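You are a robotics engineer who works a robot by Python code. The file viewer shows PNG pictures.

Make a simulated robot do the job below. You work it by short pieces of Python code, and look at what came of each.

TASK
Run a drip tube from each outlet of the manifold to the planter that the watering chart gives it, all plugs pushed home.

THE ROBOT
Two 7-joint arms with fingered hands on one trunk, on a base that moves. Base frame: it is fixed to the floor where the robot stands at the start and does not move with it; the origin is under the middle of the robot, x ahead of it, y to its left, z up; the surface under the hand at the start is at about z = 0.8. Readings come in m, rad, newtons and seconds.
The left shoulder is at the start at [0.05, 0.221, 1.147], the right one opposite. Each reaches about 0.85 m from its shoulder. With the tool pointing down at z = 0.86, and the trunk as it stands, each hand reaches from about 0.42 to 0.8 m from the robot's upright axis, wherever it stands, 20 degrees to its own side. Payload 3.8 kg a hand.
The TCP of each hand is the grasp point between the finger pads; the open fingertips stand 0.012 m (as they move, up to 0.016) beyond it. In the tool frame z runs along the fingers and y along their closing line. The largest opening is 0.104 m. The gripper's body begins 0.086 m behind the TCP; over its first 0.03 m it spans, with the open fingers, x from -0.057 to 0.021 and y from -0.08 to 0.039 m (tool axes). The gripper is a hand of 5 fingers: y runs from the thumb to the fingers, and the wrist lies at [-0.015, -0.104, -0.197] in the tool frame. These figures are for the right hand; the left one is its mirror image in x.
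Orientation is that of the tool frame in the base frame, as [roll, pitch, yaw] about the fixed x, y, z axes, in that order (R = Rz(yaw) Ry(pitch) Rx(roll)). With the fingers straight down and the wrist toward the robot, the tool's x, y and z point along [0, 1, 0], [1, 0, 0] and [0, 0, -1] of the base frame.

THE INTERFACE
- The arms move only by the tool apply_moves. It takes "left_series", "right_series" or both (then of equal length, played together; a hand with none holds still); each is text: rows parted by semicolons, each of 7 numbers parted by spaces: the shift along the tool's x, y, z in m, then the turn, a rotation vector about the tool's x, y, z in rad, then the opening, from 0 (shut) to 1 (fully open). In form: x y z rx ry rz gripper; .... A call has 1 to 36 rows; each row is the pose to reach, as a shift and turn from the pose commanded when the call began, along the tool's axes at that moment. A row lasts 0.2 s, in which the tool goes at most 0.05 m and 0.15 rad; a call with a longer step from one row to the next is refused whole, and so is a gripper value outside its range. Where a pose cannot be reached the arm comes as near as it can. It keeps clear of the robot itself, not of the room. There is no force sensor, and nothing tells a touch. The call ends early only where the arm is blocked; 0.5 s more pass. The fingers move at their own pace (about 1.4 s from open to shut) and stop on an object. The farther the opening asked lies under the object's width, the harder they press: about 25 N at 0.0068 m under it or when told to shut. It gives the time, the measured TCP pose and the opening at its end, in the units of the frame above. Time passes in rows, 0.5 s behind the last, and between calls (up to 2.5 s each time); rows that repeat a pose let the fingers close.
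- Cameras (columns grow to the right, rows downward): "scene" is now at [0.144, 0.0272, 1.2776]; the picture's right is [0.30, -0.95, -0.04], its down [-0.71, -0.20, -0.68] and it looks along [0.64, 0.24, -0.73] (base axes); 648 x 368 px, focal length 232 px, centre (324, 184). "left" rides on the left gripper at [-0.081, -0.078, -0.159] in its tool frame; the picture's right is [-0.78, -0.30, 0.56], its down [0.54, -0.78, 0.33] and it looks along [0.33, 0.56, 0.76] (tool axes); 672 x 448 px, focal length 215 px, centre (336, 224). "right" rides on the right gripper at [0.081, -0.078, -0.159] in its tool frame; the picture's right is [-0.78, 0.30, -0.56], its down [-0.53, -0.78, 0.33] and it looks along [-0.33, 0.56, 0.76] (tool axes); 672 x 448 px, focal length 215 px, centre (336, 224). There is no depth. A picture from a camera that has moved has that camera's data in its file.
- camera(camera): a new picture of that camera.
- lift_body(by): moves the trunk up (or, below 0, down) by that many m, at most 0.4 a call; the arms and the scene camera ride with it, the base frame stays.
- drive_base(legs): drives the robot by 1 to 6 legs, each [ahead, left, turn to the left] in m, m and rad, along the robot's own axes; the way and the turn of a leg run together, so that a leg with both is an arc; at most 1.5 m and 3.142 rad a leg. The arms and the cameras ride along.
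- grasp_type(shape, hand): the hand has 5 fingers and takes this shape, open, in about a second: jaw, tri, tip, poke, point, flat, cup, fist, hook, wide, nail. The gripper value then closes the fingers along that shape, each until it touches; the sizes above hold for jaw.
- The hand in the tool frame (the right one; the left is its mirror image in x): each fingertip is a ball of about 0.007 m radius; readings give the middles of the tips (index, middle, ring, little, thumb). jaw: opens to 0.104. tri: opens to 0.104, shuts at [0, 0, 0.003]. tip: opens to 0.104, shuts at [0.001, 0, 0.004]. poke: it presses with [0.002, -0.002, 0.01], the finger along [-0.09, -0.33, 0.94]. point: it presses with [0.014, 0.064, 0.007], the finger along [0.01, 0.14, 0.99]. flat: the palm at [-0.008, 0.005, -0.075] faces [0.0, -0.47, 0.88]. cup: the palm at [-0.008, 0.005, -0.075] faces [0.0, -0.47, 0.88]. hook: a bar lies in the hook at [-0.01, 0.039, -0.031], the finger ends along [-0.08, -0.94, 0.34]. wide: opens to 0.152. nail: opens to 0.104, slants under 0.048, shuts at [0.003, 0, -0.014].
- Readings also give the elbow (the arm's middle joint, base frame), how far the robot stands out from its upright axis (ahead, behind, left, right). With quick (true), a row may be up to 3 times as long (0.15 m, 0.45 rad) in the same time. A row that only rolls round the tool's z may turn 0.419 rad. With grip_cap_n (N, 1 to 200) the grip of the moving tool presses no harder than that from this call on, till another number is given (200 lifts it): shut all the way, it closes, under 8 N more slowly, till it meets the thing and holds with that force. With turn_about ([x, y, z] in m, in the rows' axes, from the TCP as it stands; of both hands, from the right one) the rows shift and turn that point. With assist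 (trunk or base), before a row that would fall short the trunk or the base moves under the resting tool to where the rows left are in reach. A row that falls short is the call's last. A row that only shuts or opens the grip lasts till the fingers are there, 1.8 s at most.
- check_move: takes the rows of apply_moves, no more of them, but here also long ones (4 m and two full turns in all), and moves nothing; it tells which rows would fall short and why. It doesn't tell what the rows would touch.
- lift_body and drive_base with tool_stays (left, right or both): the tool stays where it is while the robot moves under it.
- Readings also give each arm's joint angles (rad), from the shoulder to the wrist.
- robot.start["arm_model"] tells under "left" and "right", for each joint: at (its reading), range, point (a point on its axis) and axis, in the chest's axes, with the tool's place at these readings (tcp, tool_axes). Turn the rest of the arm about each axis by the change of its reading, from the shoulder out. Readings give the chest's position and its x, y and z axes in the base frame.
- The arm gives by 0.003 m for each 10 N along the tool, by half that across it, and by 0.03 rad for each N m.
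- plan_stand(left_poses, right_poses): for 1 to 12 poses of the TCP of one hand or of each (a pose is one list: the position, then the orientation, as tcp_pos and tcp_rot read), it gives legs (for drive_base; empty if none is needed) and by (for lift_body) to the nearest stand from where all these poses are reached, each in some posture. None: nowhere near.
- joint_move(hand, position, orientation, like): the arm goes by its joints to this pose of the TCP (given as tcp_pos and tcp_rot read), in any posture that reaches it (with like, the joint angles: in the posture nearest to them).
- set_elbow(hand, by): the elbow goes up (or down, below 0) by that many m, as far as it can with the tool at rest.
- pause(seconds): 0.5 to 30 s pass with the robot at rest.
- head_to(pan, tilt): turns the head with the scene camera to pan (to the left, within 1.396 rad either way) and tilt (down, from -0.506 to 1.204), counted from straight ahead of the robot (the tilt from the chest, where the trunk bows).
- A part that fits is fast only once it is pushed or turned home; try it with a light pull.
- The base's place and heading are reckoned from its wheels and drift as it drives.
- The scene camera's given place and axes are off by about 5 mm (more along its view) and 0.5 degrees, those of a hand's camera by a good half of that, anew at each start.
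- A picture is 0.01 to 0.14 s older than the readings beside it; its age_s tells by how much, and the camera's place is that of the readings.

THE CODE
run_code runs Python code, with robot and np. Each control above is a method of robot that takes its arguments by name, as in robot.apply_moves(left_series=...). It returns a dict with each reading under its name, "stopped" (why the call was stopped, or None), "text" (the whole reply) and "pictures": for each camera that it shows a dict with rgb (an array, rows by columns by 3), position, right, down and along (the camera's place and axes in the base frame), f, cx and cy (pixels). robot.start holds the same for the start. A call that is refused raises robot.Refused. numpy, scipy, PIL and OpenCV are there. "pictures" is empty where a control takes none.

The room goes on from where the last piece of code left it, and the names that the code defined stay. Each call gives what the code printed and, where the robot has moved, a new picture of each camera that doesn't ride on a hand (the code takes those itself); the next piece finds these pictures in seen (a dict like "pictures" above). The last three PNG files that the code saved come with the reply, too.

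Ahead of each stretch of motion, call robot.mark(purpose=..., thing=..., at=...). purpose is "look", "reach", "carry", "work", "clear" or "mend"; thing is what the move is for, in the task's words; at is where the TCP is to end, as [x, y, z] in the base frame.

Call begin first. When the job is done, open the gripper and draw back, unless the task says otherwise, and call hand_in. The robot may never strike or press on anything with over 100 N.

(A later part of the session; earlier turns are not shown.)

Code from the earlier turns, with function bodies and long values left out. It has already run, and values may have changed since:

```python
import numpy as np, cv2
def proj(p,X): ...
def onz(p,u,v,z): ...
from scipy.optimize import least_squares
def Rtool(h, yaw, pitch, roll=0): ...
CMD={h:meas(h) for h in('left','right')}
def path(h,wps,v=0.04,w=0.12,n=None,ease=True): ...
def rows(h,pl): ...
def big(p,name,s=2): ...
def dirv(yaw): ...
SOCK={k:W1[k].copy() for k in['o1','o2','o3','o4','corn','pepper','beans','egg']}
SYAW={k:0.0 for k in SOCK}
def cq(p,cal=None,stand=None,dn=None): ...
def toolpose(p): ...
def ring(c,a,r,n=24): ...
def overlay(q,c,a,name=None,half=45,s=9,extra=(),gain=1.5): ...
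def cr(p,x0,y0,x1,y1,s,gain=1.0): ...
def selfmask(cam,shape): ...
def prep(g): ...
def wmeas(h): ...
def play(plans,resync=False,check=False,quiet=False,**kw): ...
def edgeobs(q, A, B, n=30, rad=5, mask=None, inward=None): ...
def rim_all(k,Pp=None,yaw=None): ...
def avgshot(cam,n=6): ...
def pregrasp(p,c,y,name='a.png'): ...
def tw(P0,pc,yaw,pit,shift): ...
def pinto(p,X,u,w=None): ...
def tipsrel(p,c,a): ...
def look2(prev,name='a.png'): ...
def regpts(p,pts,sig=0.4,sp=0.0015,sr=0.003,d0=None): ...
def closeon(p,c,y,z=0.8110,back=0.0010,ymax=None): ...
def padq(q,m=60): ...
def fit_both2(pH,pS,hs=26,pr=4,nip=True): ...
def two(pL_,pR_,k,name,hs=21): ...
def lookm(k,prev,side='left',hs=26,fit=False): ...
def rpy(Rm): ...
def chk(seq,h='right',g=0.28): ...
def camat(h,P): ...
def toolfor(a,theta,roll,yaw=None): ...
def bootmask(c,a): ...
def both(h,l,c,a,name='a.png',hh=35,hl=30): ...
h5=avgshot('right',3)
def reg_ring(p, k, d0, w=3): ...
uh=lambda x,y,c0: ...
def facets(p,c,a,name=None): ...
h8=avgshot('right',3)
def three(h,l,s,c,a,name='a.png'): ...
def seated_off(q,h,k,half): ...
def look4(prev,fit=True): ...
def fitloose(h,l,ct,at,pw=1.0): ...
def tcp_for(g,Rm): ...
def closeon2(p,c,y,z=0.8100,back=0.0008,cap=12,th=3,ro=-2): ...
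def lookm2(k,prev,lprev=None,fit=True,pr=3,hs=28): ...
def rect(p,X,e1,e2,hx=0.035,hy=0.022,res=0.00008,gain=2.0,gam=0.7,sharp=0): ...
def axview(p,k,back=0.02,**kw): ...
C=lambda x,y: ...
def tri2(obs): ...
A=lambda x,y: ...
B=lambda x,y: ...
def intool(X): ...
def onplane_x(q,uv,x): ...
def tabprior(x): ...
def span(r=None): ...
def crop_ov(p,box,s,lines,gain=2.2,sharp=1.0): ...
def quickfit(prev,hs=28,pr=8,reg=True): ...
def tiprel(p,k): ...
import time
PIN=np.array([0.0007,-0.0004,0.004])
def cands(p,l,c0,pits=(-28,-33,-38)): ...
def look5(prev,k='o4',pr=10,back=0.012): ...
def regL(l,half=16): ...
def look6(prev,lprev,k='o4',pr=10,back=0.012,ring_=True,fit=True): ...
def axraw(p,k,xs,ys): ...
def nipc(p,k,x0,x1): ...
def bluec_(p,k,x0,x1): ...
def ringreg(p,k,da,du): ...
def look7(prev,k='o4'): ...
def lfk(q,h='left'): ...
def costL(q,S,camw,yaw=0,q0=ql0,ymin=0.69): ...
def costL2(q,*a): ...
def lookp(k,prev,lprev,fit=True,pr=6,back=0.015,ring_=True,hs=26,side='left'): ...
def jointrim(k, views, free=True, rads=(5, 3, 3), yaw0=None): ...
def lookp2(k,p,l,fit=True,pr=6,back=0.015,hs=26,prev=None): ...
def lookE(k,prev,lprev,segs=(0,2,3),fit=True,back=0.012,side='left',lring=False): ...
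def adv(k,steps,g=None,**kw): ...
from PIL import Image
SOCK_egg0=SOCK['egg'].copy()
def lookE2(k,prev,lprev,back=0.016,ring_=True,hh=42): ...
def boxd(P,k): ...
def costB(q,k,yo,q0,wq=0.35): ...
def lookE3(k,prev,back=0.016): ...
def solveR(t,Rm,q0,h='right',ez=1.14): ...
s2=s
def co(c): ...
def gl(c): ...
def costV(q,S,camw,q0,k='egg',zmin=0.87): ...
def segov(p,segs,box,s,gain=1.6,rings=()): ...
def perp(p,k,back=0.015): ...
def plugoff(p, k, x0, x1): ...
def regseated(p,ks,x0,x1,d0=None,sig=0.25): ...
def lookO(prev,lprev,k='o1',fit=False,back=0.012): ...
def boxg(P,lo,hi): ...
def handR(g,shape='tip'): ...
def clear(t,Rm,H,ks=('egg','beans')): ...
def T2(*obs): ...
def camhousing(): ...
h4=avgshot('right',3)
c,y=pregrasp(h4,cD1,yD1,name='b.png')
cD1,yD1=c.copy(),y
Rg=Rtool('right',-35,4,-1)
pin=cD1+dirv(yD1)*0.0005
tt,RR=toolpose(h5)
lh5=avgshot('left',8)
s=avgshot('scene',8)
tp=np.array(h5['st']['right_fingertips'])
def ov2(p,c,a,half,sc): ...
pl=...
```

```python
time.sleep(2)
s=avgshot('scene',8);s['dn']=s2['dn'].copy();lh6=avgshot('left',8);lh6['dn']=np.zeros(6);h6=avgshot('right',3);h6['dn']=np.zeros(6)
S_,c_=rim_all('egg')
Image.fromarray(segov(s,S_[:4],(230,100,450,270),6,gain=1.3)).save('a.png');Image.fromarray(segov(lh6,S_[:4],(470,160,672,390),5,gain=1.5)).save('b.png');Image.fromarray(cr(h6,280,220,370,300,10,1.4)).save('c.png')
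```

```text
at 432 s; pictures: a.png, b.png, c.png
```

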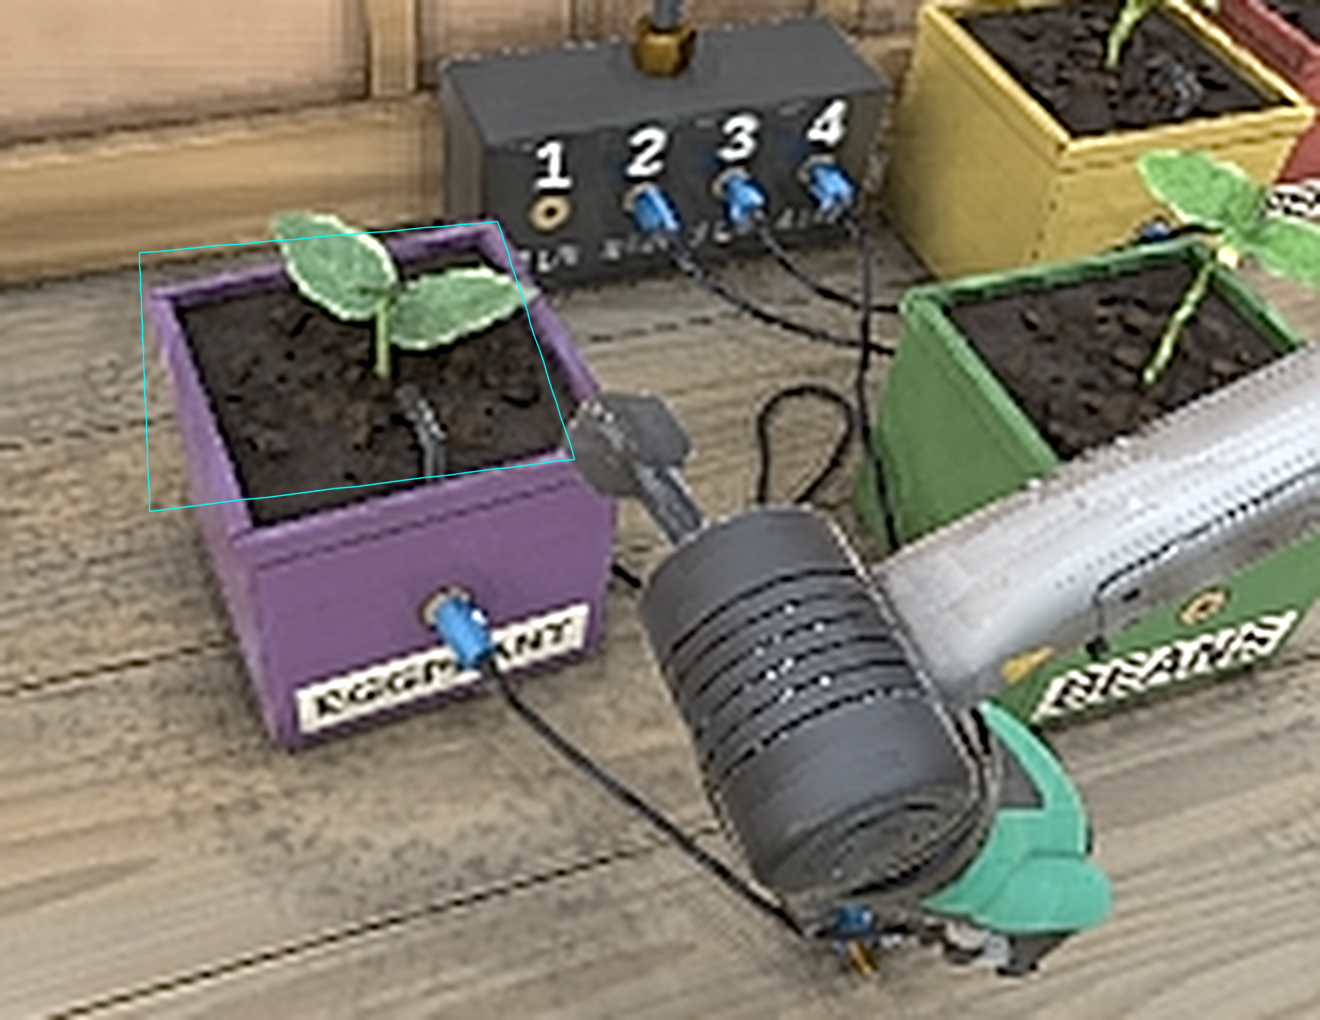

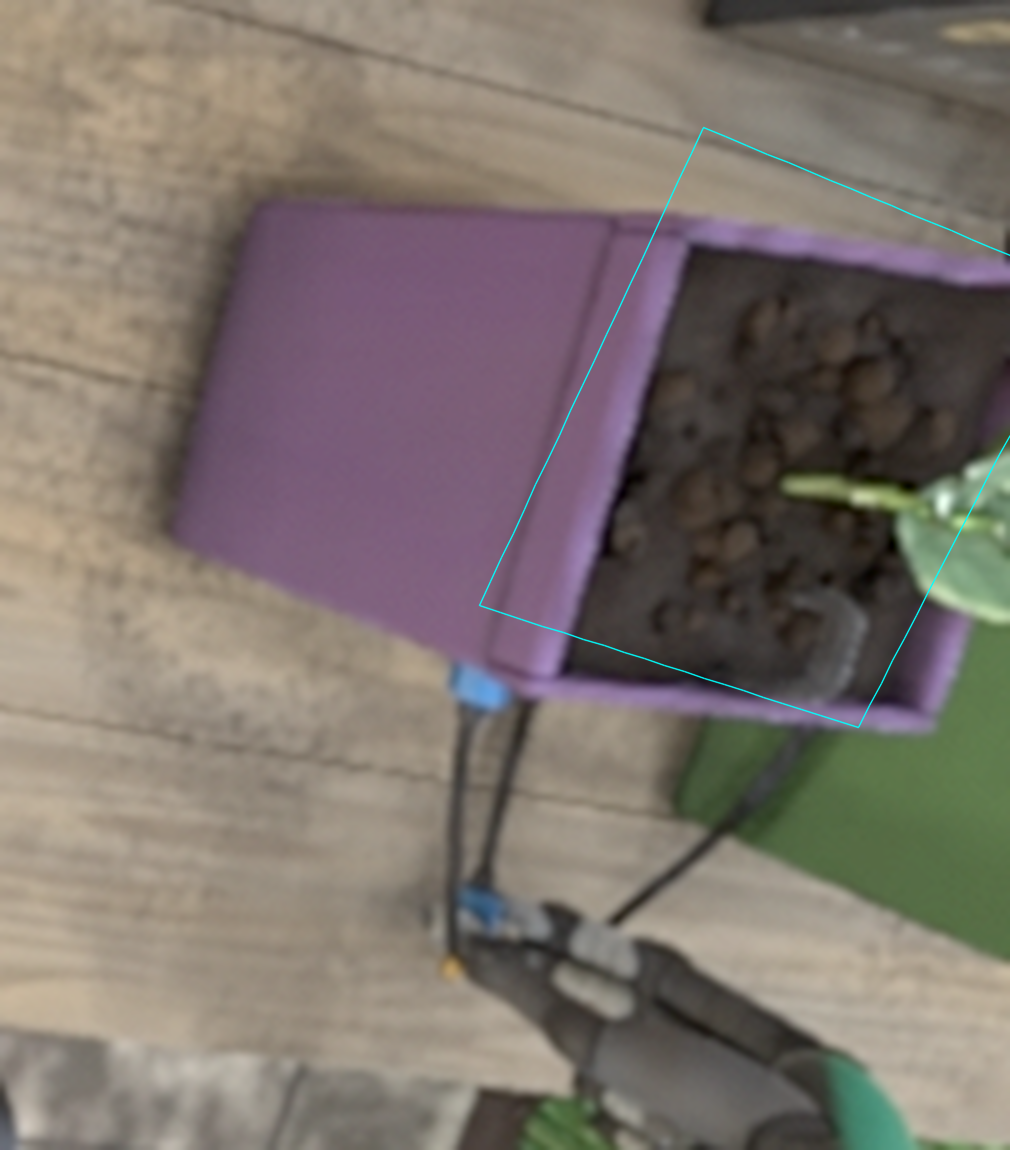

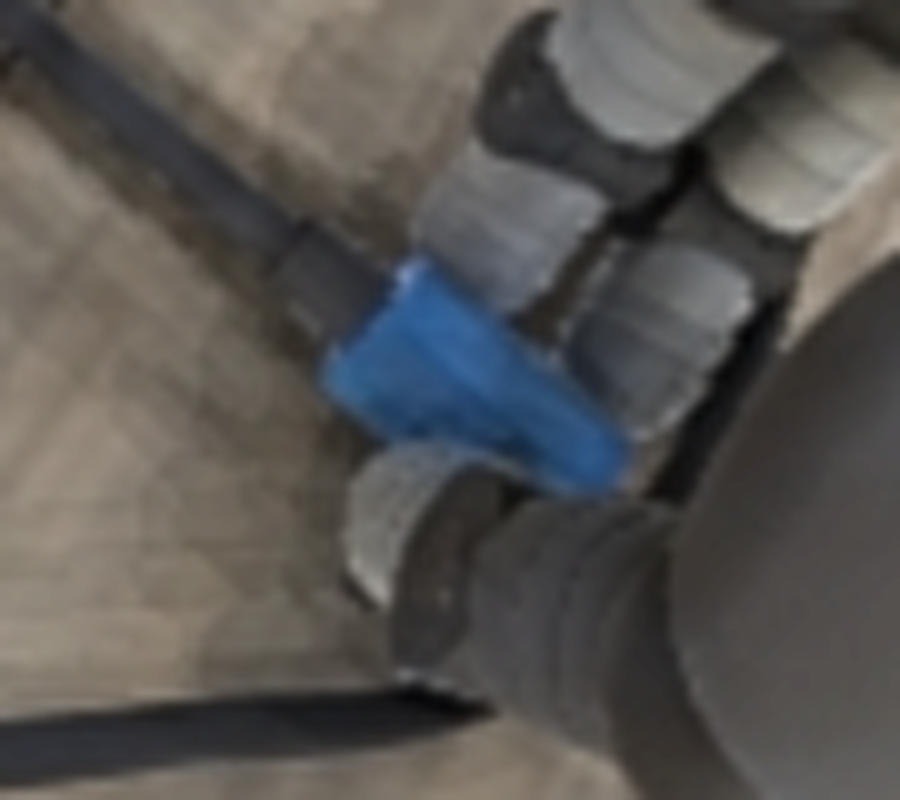

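```python
def fitplanter(k,views,x0,rads=(5,3,2),segs=None):
    # x = socket x, y, yaw from the rim's outer edges
    x=np.array(x0,float);keep=(SOCK[k].copy(),SYAW[k])
    def S(x):
        SOCK[k][:2]=x[:2];return rim_all(k,yaw=x[2])[0]
    for rad in rads:
        S_=S(x);E=[]
        for vi,(p,sg) in enumerate(views):
            q=cq(p);mk=selfmask(p['cam'],p['rgb'].shape[:2]) if p['cam']!='scene' else None
            for si in sg:
                A_,B_=S_[si]
                for X,nr,u in edgeobs(q,A_,B_,rad=rad,mask=mk,n=50):E.append((vi,si,(X-A_)@(B_-A_)/((B_-A_)@(B_-A_)),nr,u))
        Q=[cq(p) for p,_ in views]
        def f(x):
            S_=S(x);return np.array([(proj(Q[vi],S_[si][0]+s_*(S_[si][1]-S_[si][0]))-u)@nr for vi,si,s_,nr,u in E])
        so=least_squares(f,x,x_scale=[.001,.001,1],loss='cauchy');x=so.x
    SOCK[k]=keep[0];print('fit',x.round(4),len(E),np.median(abs(so.fun)).round(2));return x
qs=cq(s);C=[onz(qs,230+u/6,100+v/6,0.925) for u,v in [(147,292),(493,224),(236,541)]];print([c_.round(3) for c_ in C])
yw=np.degrees(np.arctan2(*(C[0]-C[2])[[1,0]]));so_=C[2]-dirv(yw+90)*0.0717;print(yw,so_)
xe=fitplanter('egg',[(s,[0,1,2]),(lh6,[1,2])],[so_[0],so_[1],yw])
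cen=lambda sx,sy,yw:np.array([sx,sy,0])+dirv(yw)*0.069
c_orig=cen(SOCK_egg0[0],SOCK_egg0[1],-6);print('centre now',cen(*xe),'originally',c_orig,'shift',(cen(*xe)-c_orig).round(3))
SOCK['egg'][:2]=xe[:2];SYAW['egg']=xe[2];S_,c_=rim_all('egg')
Sb,_=rim_all('beans')
Image.fromarray(segov(s,S_[:4]+Sb[:4],(230,100,480,270),5,gain=1.3,rings=('egg','beans','o1','o4'))).save('a.png')
Image.fromarray(np.vstack([np.hstack([axview(s,k_,back=0.012,gain=1.5,sharp=1,hx=0.03,hy=0.018,res=0.0001) for k_ in ks]) for ks in (('o4','o3'),('egg','o2'))])).save('b.png')
```

```text
[array([0.676, 0.577, 0.925]), array([0.684, 0.437, 0.925]), array([0.541, 0.567, 0.925])]
4.409217095463676 [0.54699678 0.4954914  0.925     ]
fit [0.5459 0.4868 5.033 ] 114 0.08
centre now [0.61461893 0.49289363 0.        ] originally [0.61227648 0.51266502 0.        ] shift [ 0.002 -0.02   0.   ]
scene perp [-0.   -0.76  0.65]
scene perp [-0.    -0.805  0.593]
scene perp [ 0.084 -0.954  0.288]
scene perp [-0.    -0.852  0.524]
at 432 s; pictures: a.png, b.png
```

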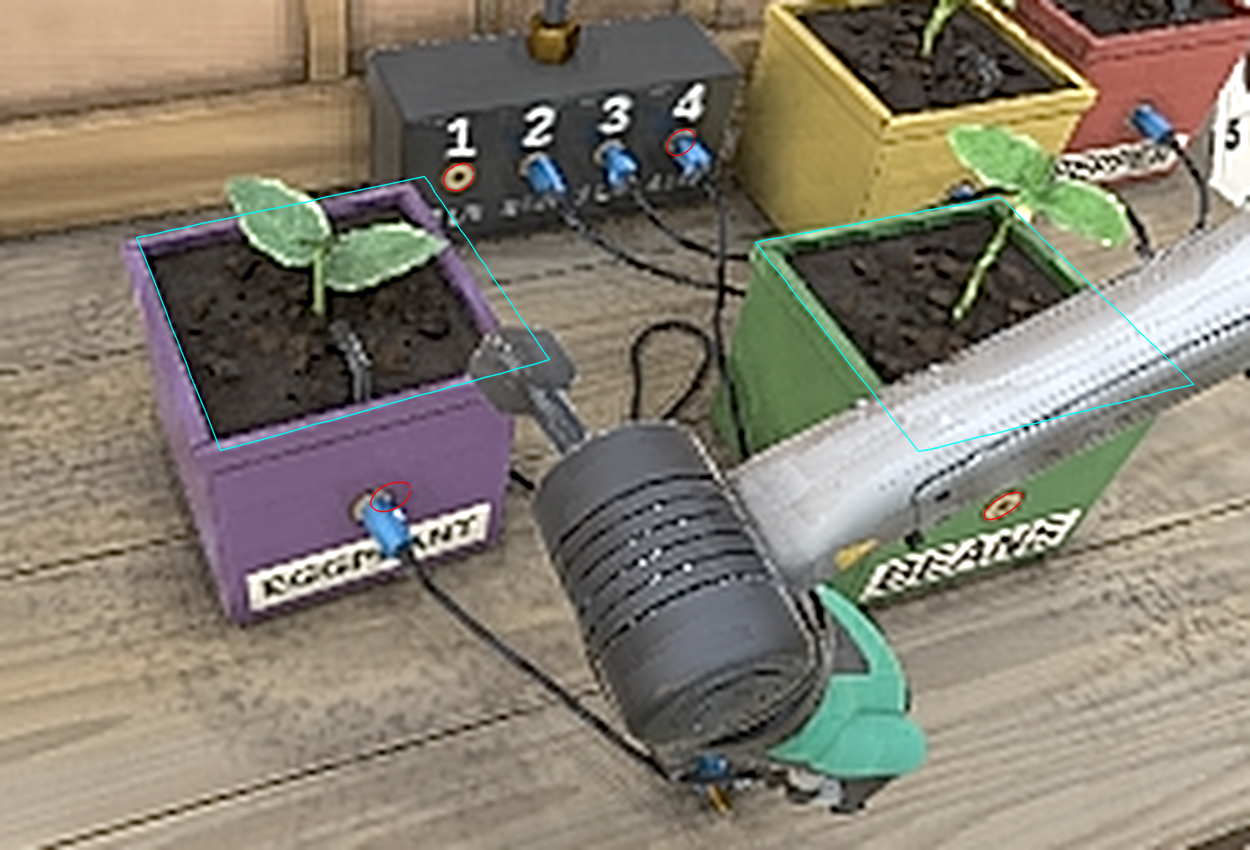

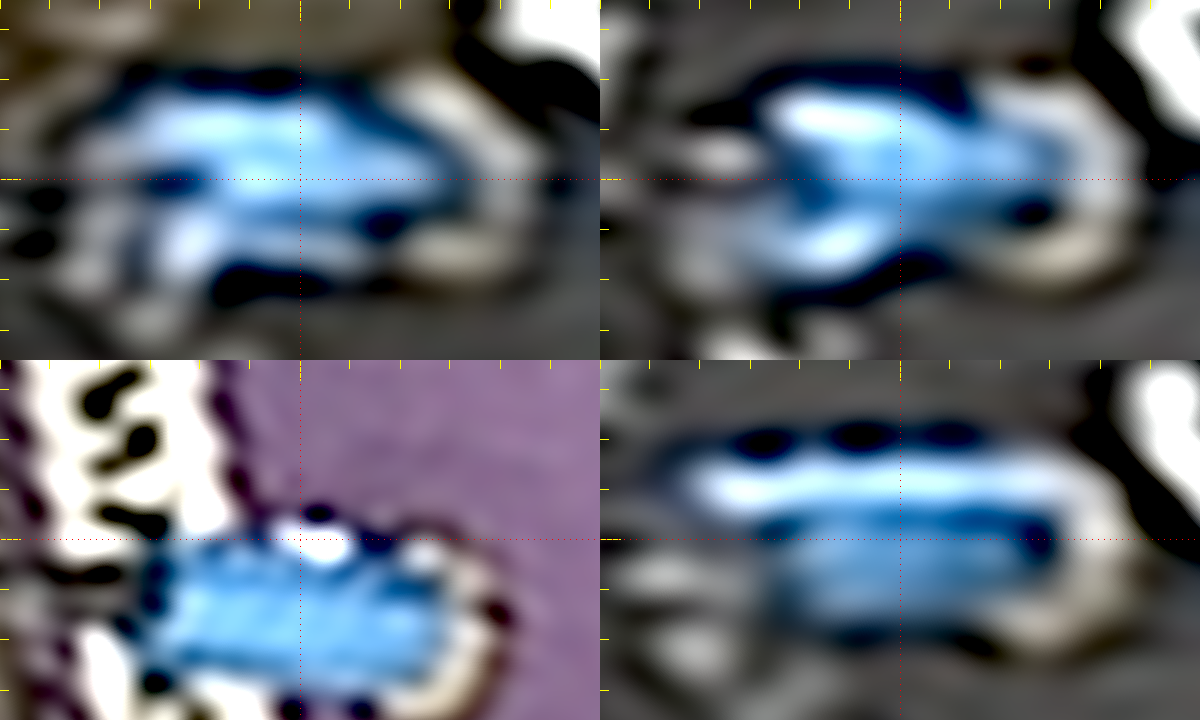

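```python
SOCK['egg'][:2]=[0.5445,0.4955];SYAW['egg']=4.0
t,Rm=CMD['right'];t1=np.array([0.472,0.385,0.822])
robot.mark(purpose='mend',thing='fingers out of the eggplant tube',at=t1.tolist())
pl=path('right',[(t1,Rtool('right',6,2,6))],v=0.016);print([clear(p_,R_,handR(0.13,'tri')) for p_,R_,g_ in pl][-1])
play({'right':pl},check=True)
h7=avgshot('right',2);h7=avgshot('right',2);h7['dn']=np.zeros(6);big(h7,'a.png');print('span',span())
s=avgshot('scene',6);s['dn']=s2['dn'].copy();lh7=avgshot('left',6);lh7['dn']=np.zeros(6);S_,c_=rim_all('egg')
Image.fromarray(segov(s,S_[:4],(230,100,450,270),6,gain=1.3,rings=('egg',))).save('b.png');Image.fromarray(cr(lh7,500,260,660,380,7,1.5)).save('c.png')
```

```text
{'egg': (56, 18), 'beans': (45, 5), 'man': (237, 18), 'o2': (223, 5), 'wall': (291, 18)}
right 7 rows; err mm [-2.5 -0.8  0.3] deg [-0.08  0.09 -0.08]
right t 434.2 stopped None pos [0.4723 0.3901 0.8223] gap 0.0132 elbow [0.3489, 0.1953, 1.1861] q [1.997, 0.829, -2.243, 2.201, -1.887, 1.595, -0.269]
   tips [[0.0092, 0.0129, 0.004], [-0.0095, 0.0126, 0.0037], [-0.0256, -0.0054, -0.0619], [-0.0368, -0.0071, -0.0676], [0.0011, -0.013, 0.0029]] chest [0.0972, 0.6166, 1.1485] base [0.0855, 0.6169, 0.006]
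span 0.0259
at 434 s; pictures: scene, a.png, b.png, c.png
```

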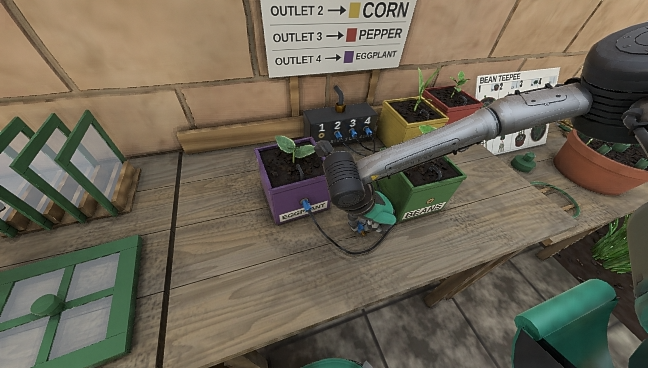

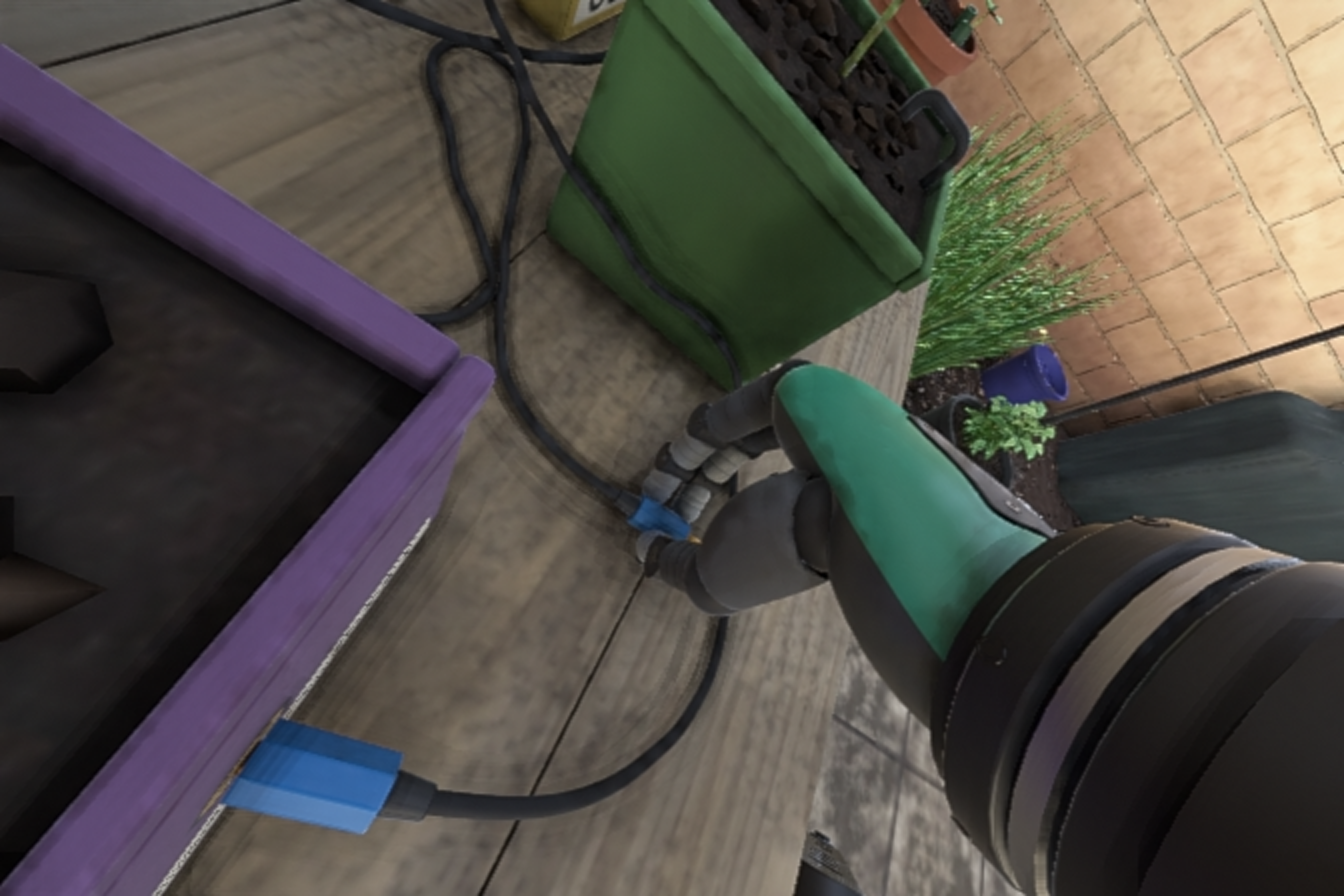

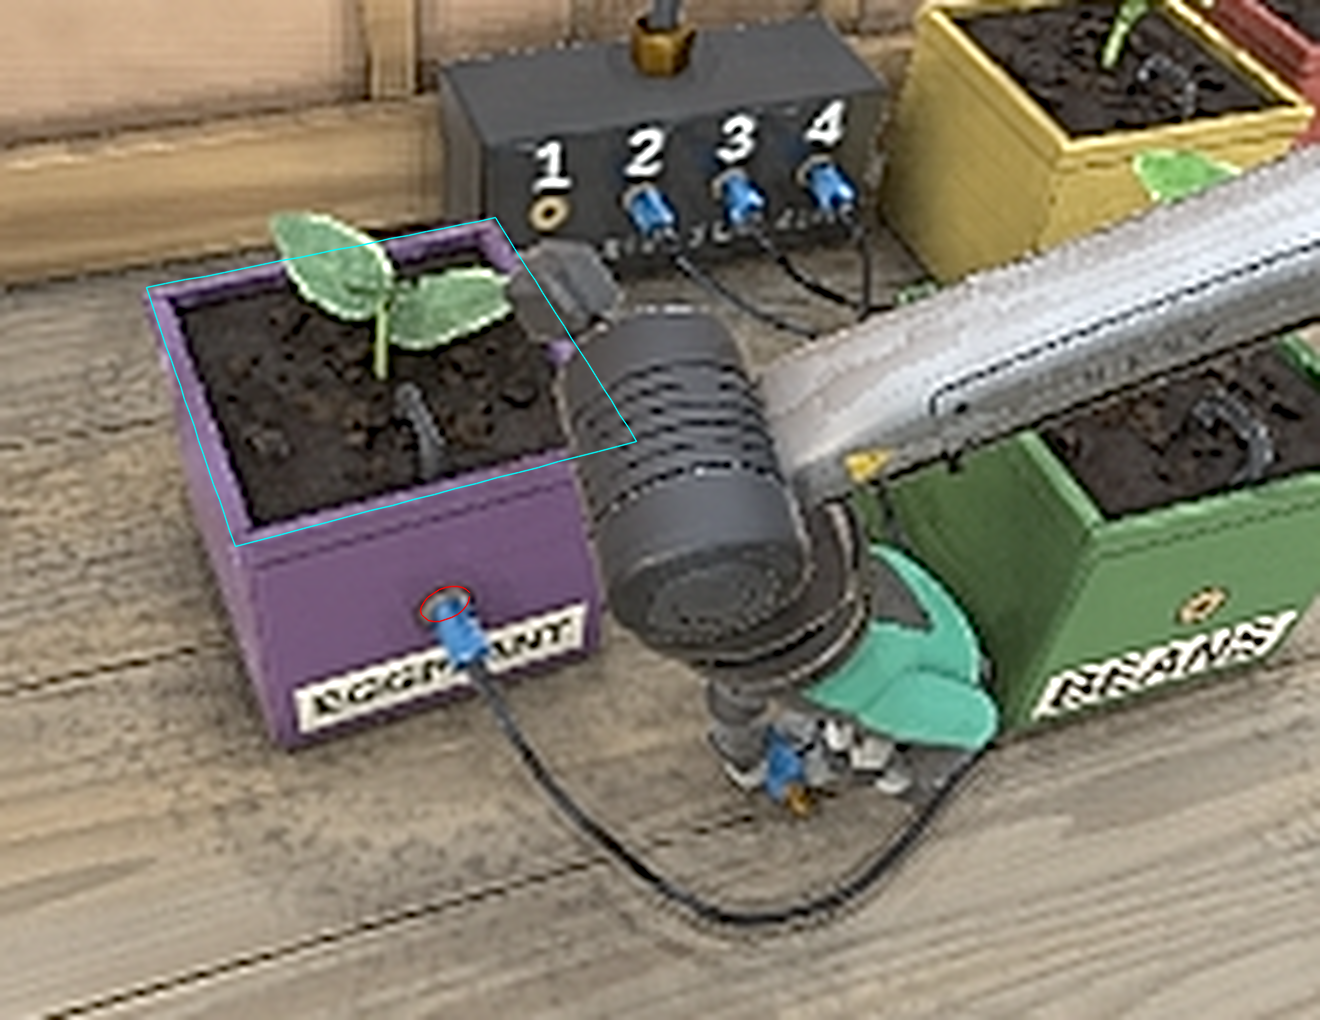

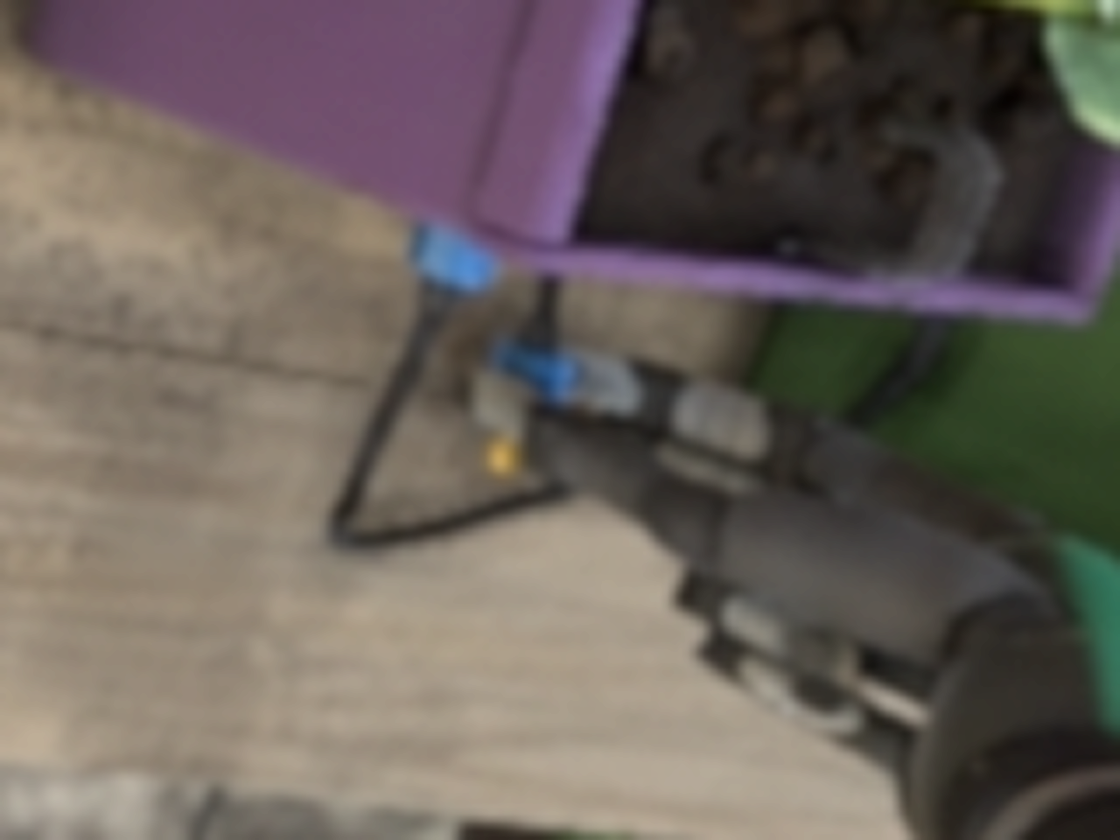

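```python
def depthmatch(qa,pts,qb,poly):
    poly=np.array(poly,float);out=[]
    for u in pts:
        best=None
        for z in np.arange(0.80,0.89,0.001):
            X=onz(qa,*u,z);v=proj(qb,X);d=min(np.linalg.norm(v-(a_+np.clip((v-a_)@(b_-a_)/((b_-a_)@(b_-a_)),0,1)*(b_-a_))) for a_,b_ in zip(poly[:-1],poly[1:]))
            if best is None or d<best[0]:best=(d,X)
        out.append((best[1].round(3).tolist(),round(best[0],1)))
    return out
scp=[(230+u/6,100+v/6) for u,v in [(490,695),(560,800),(640,870),(720,915),(790,915),(860,880),(930,810),(985,752)]]
lp=[(500+u/7,260+v/7) for u,v in [(440,300),(390,400),(340,525),(370,543),(450,528),(565,492),(860,412),(925,345),(940,320)]]
rp=[(u/2,v/2) for u,v in [(430,803),(520,806),(600,790),(680,725),(715,665),(724,618),(735,480),(738,385),(715,335),(640,270),(560,150)]]
print(depthmatch(cq(s),scp,cq(lh7),lp));print(depthmatch(cq(s),scp,cq(h7),rp))
print(depthmatch(cq(h7),rp[-4:],cq(h6),[(u/2,v/2) for u,v in [(697,405),(660,315),(620,262),(545,180),(500,100),(440,10)]]))
```

```text
[([0.502, 0.491, 0.862], np.float64(0.1)), ([0.46, 0.478, 0.851], np.float64(0.1)), ([0.435, 0.457, 0.836], np.float64(0.0)), ([0.419, 0.431, 0.817], np.float64(1.3)), ([0.414, 0.405, 0.81], np.float64(0.2)), ([0.421, 0.372, 0.806], np.float64(0.1)), ([0.44, 0.332, 0.805], np.float64(0.2)), ([0.456, 0.299, 0.807], np.float64(0.1))]
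[([0.504, 0.491, 0.859], np.float64(0.4)), ([0.463, 0.477, 0.847], np.float64(0.7)), ([0.437, 0.456, 0.832], np.float64(0.0)), ([0.419, 0.431, 0.817], np.float64(0.1)), ([0.415, 0.404, 0.808], np.float64(0.0)), ([0.423, 0.37, 0.802], np.float64(0.4)), ([0.44, 0.332, 0.805], np.float64(0.3)), ([0.456, 0.298, 0.806], np.float64(0.1))]
[([0.487, 0.331, 0.861], np.float64(0.0)), ([0.514, 0.347, 0.889], np.float64(8.8)), ([0.549, 0.312, 0.854], np.float64(0.0)), ([0.605, 0.289, 0.851], np.float64(0.0))]
at 434 s; pictures: none, as the robot has not moved
```

```python
robot.mark(purpose='carry',thing='last tube, drawn out of the lane to the front of the bean planter',at=[0.39,-0.1,0.82])
Wd=[([0.462,0.378,0.842],(7,2,6)),([0.405,0.345,0.846],(12,0,7)),([0.382,0.26,0.838],(15,-2,7)),([0.38,0.14,0.83],(35,0,6)),([0.382,0.02,0.828],(65,2,4))]
pl=path('right',[(np.array(p_),Rtool('right',*o_)) for p_,o_ in Wd],v=0.028)
print([min(v[0] for v in clear(p_,R_,handR(0.13,'tri')).values()) for p_,R_,g_ in pl])
play({'right':pl},check=True)
h8=avgshot('right',2);h8=avgshot('right',2);h8['dn']=np.zeros(6);big(h8,'a.png');print('span',span())
s=avgshot('scene',6);s['dn']=s2['dn'].copy();S_,c_=rim_all('egg')
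Image.fromarray(segov(s,S_[:4],(240,100,520,280),5,gain=1.3,rings=('egg','beans'))).save('b.png')
```

```text
[42, 36, 26, 27, 30, 36, 41, 41, 40, 39, 38, 41, 52, 67, 85, 104, 114, 118]
right hand would fall short: row 6, 7, 8, 9 (row 6: joint 4 at its end (1 is at the shoulder); short by 0.009 m and 0.0 rad; another posture of the arm reaches the last pose; with assist the robot looks for a place from which the rows are in reach)
right fingertips at the last pose, as now bent (base frame): [[0.396, 0.029, 0.822], [0.387, 0.013, 0.822], [0.367, 0.002, 0.888], [0.362, -0.009, 0.893], [0.369, 0.032, 0.825]]
Traceback (most recent call last):
  File "code359", line 5, in <module>
    play({'right':pl},check=True)
    ~~~~^^^^^^^^^^^^^^^^^^^^^^^^^
  File "code64", line 13, in play
    if not tx.startswith('every row'): print(tx);raise RuntimeError('not in reach')
                                                 ^^^^^^^^^^^^^^^^^^^^^^^^^^^^^^^^^^
RuntimeError: not in reach
at 434 s; pictures: scene
```

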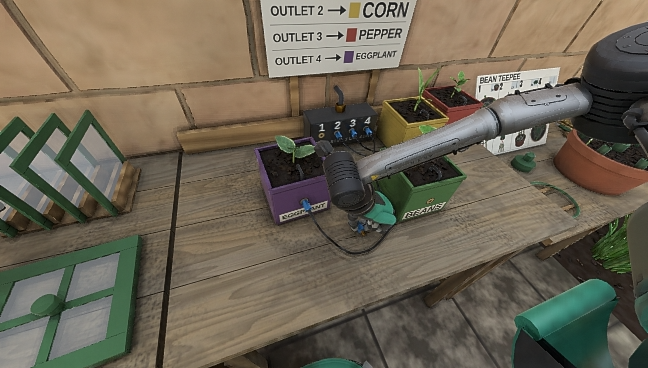

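```python
Wd=[([0.462,0.378,0.842],(6,1,6)),([0.412,0.345,0.844],(5,-2,7)),([0.397,0.26,0.836],(6,-3,7)),([0.39,0.14,0.83],(25,-2,6)),([0.385,0.02,0.828],(60,1,4))]
pl=path('right',[(np.array(p_),Rtool('right',*o_)) for p_,o_ in Wd],v=0.028)
print([min(v[0] for v in clear(p_,R_,handR(0.13,'tri')).values()) for p_,R_,g_ in pl])
play({'right':pl},check=True)
h8=avgshot('right',2);h8=avgshot('right',2);h8['dn']=np.zeros(6);big(h8,'a.png');print('span',span())
s=avgshot('scene',6);s['dn']=s2['dn'].copy();S_,c_=rim_all('egg')
Image.fromarray(segov(s,S_[:4],(240,100,520,280),5,gain=1.3,rings=('egg','beans'))).save('b.png')
```

```text
[42, 35, 24, 23, 24, 28, 30, 31, 30, 30, 32, 43, 59, 73, 82, 93, 101, 106]
right 18 rows; err mm [-4.   0.9 -1.9] deg [ 0.1   0.33 -0.13]
right t 438.9 stopped None pos [0.3829 0.0271 0.8261] gap 0.0 elbow [-0.0029, 0.1378, 1.1361] q [1.733, 2.169, -1.932, 1.97, -1.991, 0.733, -2.621]
   tips [[0.0088, 0.0041, 0.0036], [-0.0083, 0.0025, 0.0038], [-0.0256, -0.0054, -0.0619], [-0.0362, -0.0068, -0.0682], [-0.0004, -0.005, 0.0028]] chest [0.0957, 0.616, 1.1533] base [0.0855, 0.6169, 0.006]
span 0.0091
at 439 s; pictures: scene, a.png, b.png
```

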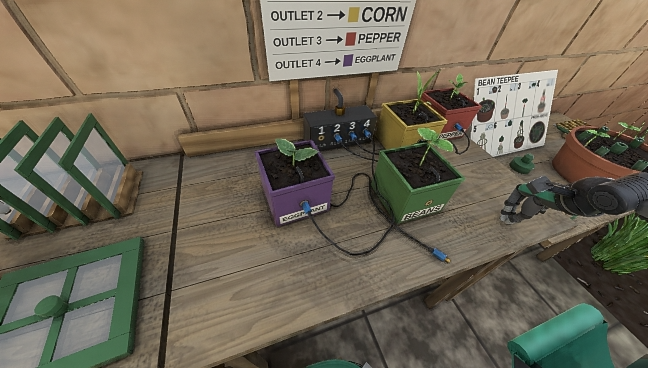

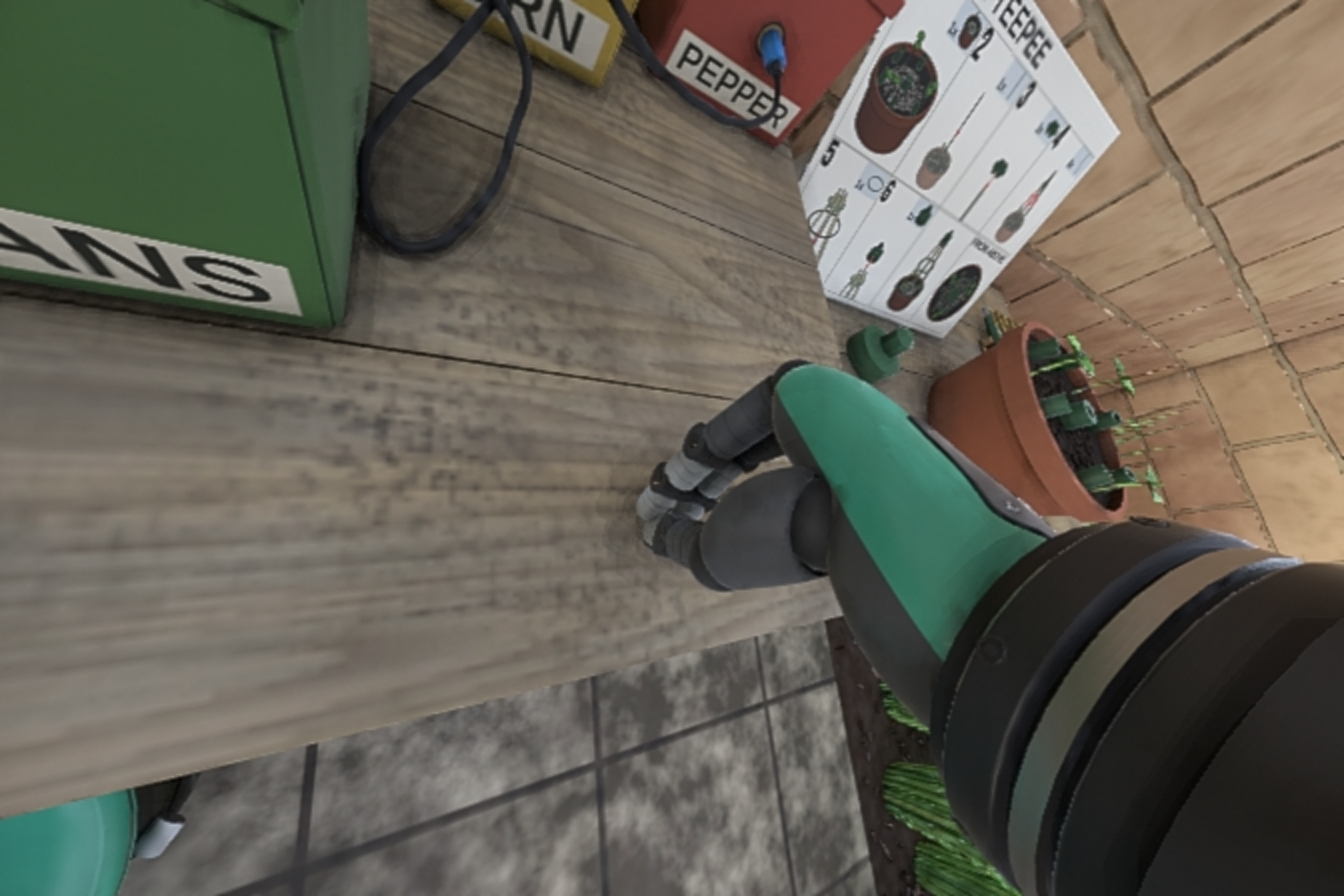

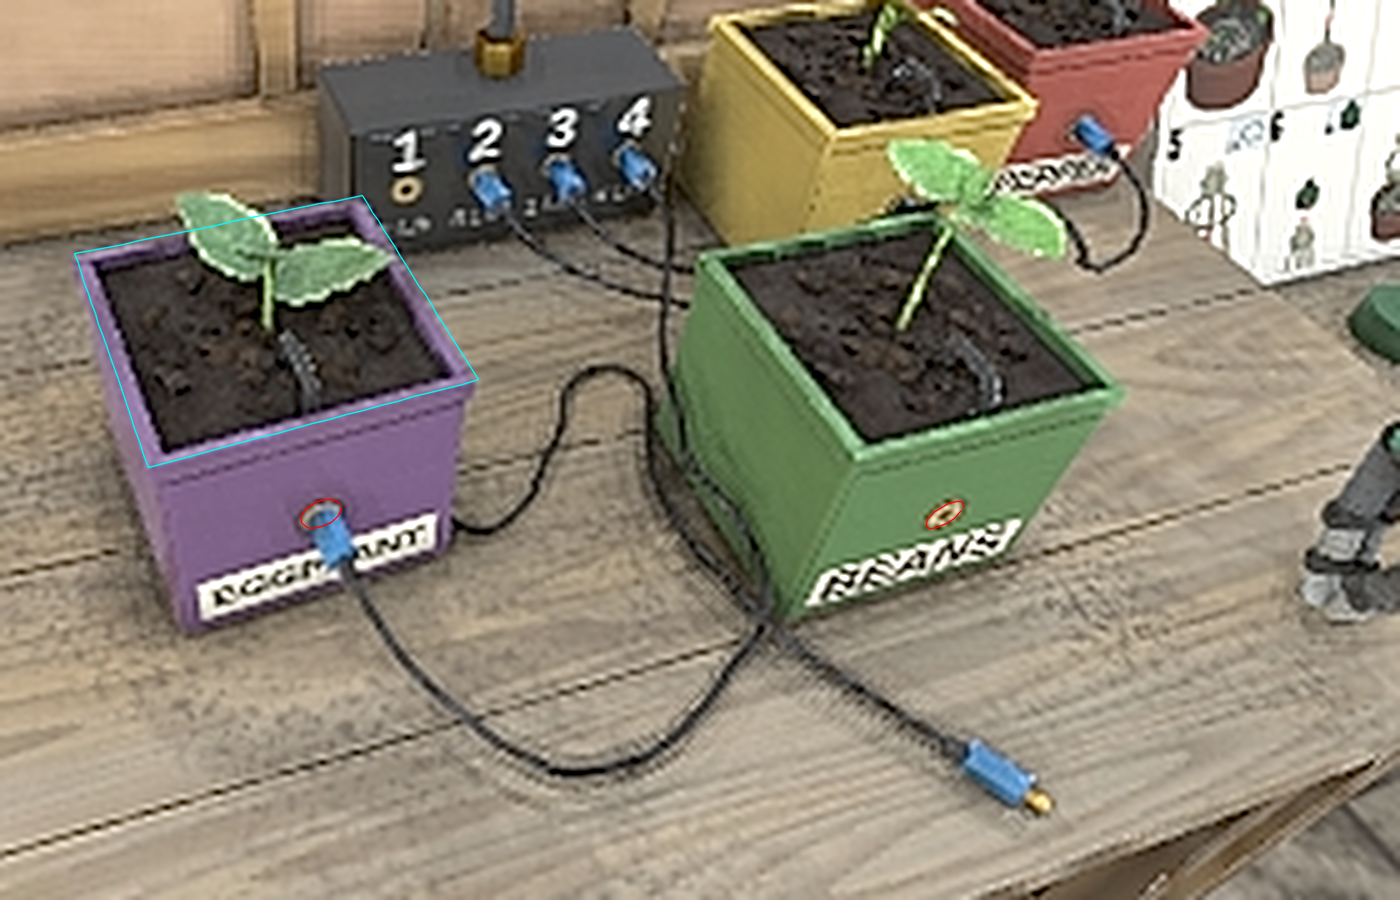

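```python
qs=cq(s);pts=[(965,755),(880,700),(790,640),(740,585),(690,535),(655,480),(650,410),(635,375),(600,368),(572,390),(560,440),(530,500),(490,528),(455,522)]
PT=np.array([onz(qs,240+u/5,100+v/5,0.8035) for u,v in pts]);print(PT[:,:2].round(3).tolist(),np.linalg.norm(np.diff(PT,axis=0),axis=1).sum())
pa,pb=onz(qs,240+970/5,100+757/5,0.8082),onz(qs,240+1050/5,100+807/5,0.8082);yD1=np.degrees(np.arctan2(*(pb-pa)[[1,0]]));cD1=pa+dirv(yD1)*0.013;print(cD1,yD1)
q=cq(h4);P4=np.array([onz(q,u/2,v/2,0.8035) for u,v in [(530,592),(460,540),(390,480),(290,392),(220,322),(160,288),(110,286),(83,315),(110,352),(200,372),(290,390),(380,402),(405,440),(390,480),(340,520),(215,582)]]);print(np.linalg.norm(np.diff(P4,axis=0),axis=1).sum(),P4[-4:].round(3),onz(q,165/2,598/2,0.8082),onz(q,90/2,627/2,0.8082))
S_,_=rim_all('egg');print([a_.round(3) for a_,b_ in S_[:4]])
lh8=avgshot('left',6);Image.fromarray(cr(lh8,470,160,672,400,4,1.5)).save('a.png')
```

```text
[[0.375, 0.242], [0.41, 0.263], [0.452, 0.287], [0.487, 0.294], [0.523, 0.304], [0.562, 0.304], [0.61, 0.283], [0.638, 0.279], [0.649, 0.296], [0.637, 0.32], [0.603, 0.343], [0.568, 0.375], [0.557, 0.402], [0.566, 0.418]] 0.4663995856847211
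[0.36074136 0.23679541 0.8082    ] -147.80058705652885
0.5891518215589221 [[0.582 0.337 0.804]
 [0.587 0.363 0.804]
 [0.609 0.387 0.804]
 [0.657 0.417 0.804]] [0.6713638  0.42322811 0.8082    ] [0.69301416 0.43347651 0.8082    ]
[array([0.549, 0.424, 0.925]), array([0.688, 0.434, 0.925]), array([0.678, 0.577, 0.925]), array([0.539, 0.567, 0.925])]
at 439 s; pictures: a.png
```

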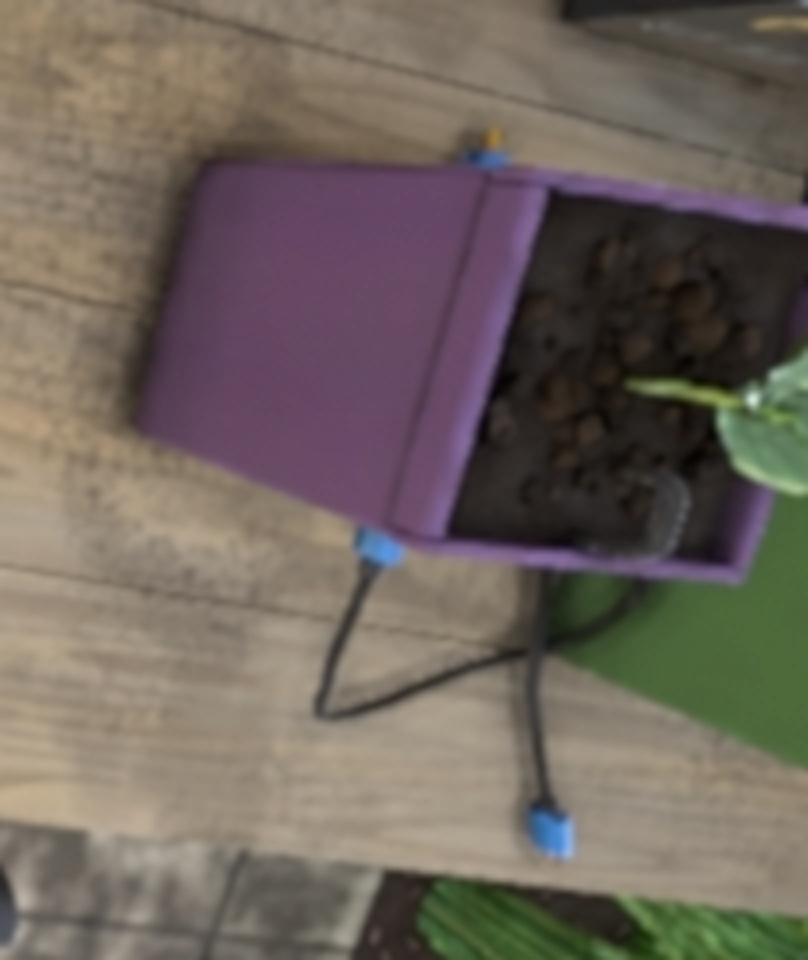

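```python
lh8['dn']=np.zeros(6);q=cq(lh8);print(onz(q,470+496/4,160+129/4,0.8082),onz(q,470+488/4,160+151/4,0.8082))
H=handR(0.22,'tri');SOCKe=(SOCK['egg'].copy(),SYAW['egg'])
def fmap(yaws=(0,15,30,45,60,-15,-30),xs=np.arange(0.52,0.75,0.02),ys=np.arange(0.42,0.31,-0.015)):
    for yw in yaws:
        print('yaw',yw,'  x:',' '.join('%4.2f'%x_ for x_ in xs))
        for y_ in ys:
            print('   y %.3f '%y_,' '.join('%4d'%max(min(v[0] for v in clear(np.array([x_,y_,0.811]),Rtool('right',yw,3,ro),H).values()) for ro in (-2,2)) for x_ in xs))
fmap((0,25,50,-25))
```

```text
[0.7199615  0.43126768 0.8082    ] [0.70913675 0.4312825  0.8082    ]
yaw 0   x: 0.52 0.54 0.56 0.58 0.60 0.62 0.64 0.66 0.68 0.70 0.72 0.74
   y 0.420     9  -11  -29  -49  -53  -51  -50  -48  -28  -12  -11  -10
   y 0.405    10  -10  -28  -39  -38  -36  -35  -34  -29  -12  -11  -10
   y 0.390    11   -9  -26  -24  -23  -22  -22  -22  -22  -12  -11  -11
   y 0.375    12   -8  -22  -22  -22  -22  -21  -20  -18  -12  -11   -9
   y 0.360    14   -5  -12  -10   -9   -8   -7   -6   -4   -3  -10  -10
   y 0.345     8    5    0   -1   -1    0    0    1    1    2    1  -14
   y 0.330    -7   -7   -7   -7   -3    4    5    7    9   10    2   -6
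   y 0.315   -22  -22  -22  -22  -13   -5   -5    0   18   14    6    5
yaw 25   x: 0.52 0.54 0.56 0.58 0.60 0.62 0.64 0.66 0.68 0.70 0.72 0.74
   y 0.420    15    8  -12  -30  -49  -47  -46  -45  -43  -26  -13  -11
   y 0.405    28    9   -9  -29  -34  -32  -31  -30  -28  -27  -14  -11
   y 0.390    32   12   -8  -22  -22  -22  -22  -22  -22  -22  -15  -11
   y 0.375    33   14   -4  -20  -19  -17  -16  -14  -13  -12   -9   -3
   y 0.360    21   20    2   -5   -4   -2   -1    0    1  -13  -15  -15
   y 0.345     6    6    6    3    1    1    2    8    7   -2   -6  -16
   y 0.330    -9   -9   -9   -9   -9   -9   -8   12   15   10   -1   -2
   y 0.315   -24  -24  -24  -24  -24  -24   -8   12   28   23   10    2
yaw 50   x: 0.52 0.54 0.56 0.58 0.60 0.62 0.64 0.66 0.68 0.70 0.72 0.74
   y 0.420     6    3   -4  -19  -34  -36  -35  -33  -32  -31  -22  -12
   y 0.405    19   17    0  -14  -23  -22  -22  -22  -22  -22  -22  -13
   y 0.390    34   24    8   -9  -19  -17  -16  -15  -13  -12  -10   -8
   y 0.375    24   24   15    3   -4   -3   -1    0    2    3    2   -6
   y 0.360     9    9    9    9    6    6   13   14   -1   -2   -3  -13
   y 0.345    -6   -6   -6   -6   -6   -5   14   16   -4  -15  -16  -16
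   y 0.330   -21  -21  -21  -21  -21   -7    7   17    0   -1   -2   -6
   y 0.315   -36  -36  -36  -36  -26  -14    3    8    9   12   12   -6
yaw -25   x: 0.52 0.54 0.56 0.58 0.60 0.62 0.64 0.66 0.68 0.70 0.72 0.74
   y 0.420   -15  -27  -47  -51  -49  -48  -46  -29  -13  -11  -10   -9
   y 0.405   -14  -26  -37  -36  -34  -33  -31  -30  -12  -11   -3   -9
   y 0.390   -13  -23  -22  -22  -22  -22  -22  -22  -12  -11   -4   -9
   y 0.375   -12  -22  -21  -20  -19  -17  -16  -14  -12  -11   -5   -9
   y 0.360    -6   -9  -12  -11  -11  -10   -9   -9   -8   -4   -2  -11
   y 0.345     3   -2   -2   -1   -1   -1    0    0    1    6    5  -10
   y 0.330    -6   -6   -6   -6   -6   -1    7    8    9   13    7  -12
   y 0.315   -21  -21  -21  -21  -20   -6    7   14   16    4    3   -9
at 439 s; pictures: none, as the robot has not moved
```

```python
q=cq(h8);print('table right edge',onz(q,790/2,150/2,0.801),onz(q,838/2,350/2,0.801),onz(q,845/2,612/2,0.801),'front edge',onz(q,400/2,725/2,0.801))
rear=cD1-dirv(yD1)*0.013;fk0=rear-dirv(yD1)*0.010;fk0[2]=0.8092
def tcp_for(p_,R_):return np.array(p_)-R_@PIN
Rf=Rtool('right',32,-14,-1.5);tf=tcp_for(fk0,Rf);print(fk0,clear(tf,Rf,handR(0.2)))
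Wf=[([0.372,0.215,0.8092],(42,-12,-1.5)),([0.372,0.13,0.8092],(58,-6,-1.5)),([0.374,0.02,0.8092],(72,0,-1.5)),([0.385,-0.08,0.8092],(85,0,-1.5)),([0.43,-0.145,0.8092],(105,0,-1.5))]
tu=np.array([0.385,0.20,0.875]);Ru=Rtool('right',35,-12,0)
allw=[(np.array([0.385,0.09,0.865]),Rtool('right',50,-5,2)),(tu,Ru),(tf+[0,0,0.02],Rf),(tf,Rf)]+[(tcp_for(p_,Rtool('right',*o_)),Rtool('right',*o_)) for p_,o_ in Wf]
pl=path('right',allw,n=34);print(len(pl),robot.check_move(right_series=rows('right',pl))['text'][:500]);print(clear(tu,Ru,handR(1.0)))
```

```text
table right edge [ 0.73547114 -0.17646985  0.801     ] [ 0.52064826 -0.17836281  0.801     ] [ 0.32299836 -0.12054912  0.801     ] front edge [0.32018038 0.11915827 0.801     ]
[0.38020392 0.24905137 0.8092    ] {'egg': (95, 18), 'beans': (26, 4), 'man': (320, 18), 'o2': (278, 18), 'wall': (397, 18)}
34 right hand would fall short: row 8, 9, 10, 11, 12, 14, 15, 16, 17, 18, 33, 34 (row 8: joint 4 at its end (1 is at the shoulder); short by 0.013 m and 0.035 rad; another posture of the arm reaches the last pose; with assist the robot looks for a place from which the rows are in reach)
right fingertips at the last pose, as now bent (base frame): [[0.43, -0.13, 0.807], [0.433, -0.147, 0.807], [0.427, -0.166, 0.873], [0.429, -0.177, 0.879], [0.423, -0.141, 0.808]]
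{'egg': (150, 18), 'beans': (19, 3), 'man': (337, 3), 'o2': (305, 18), 'wall': (402, 18)}
at 439 s; pictures: scene
```

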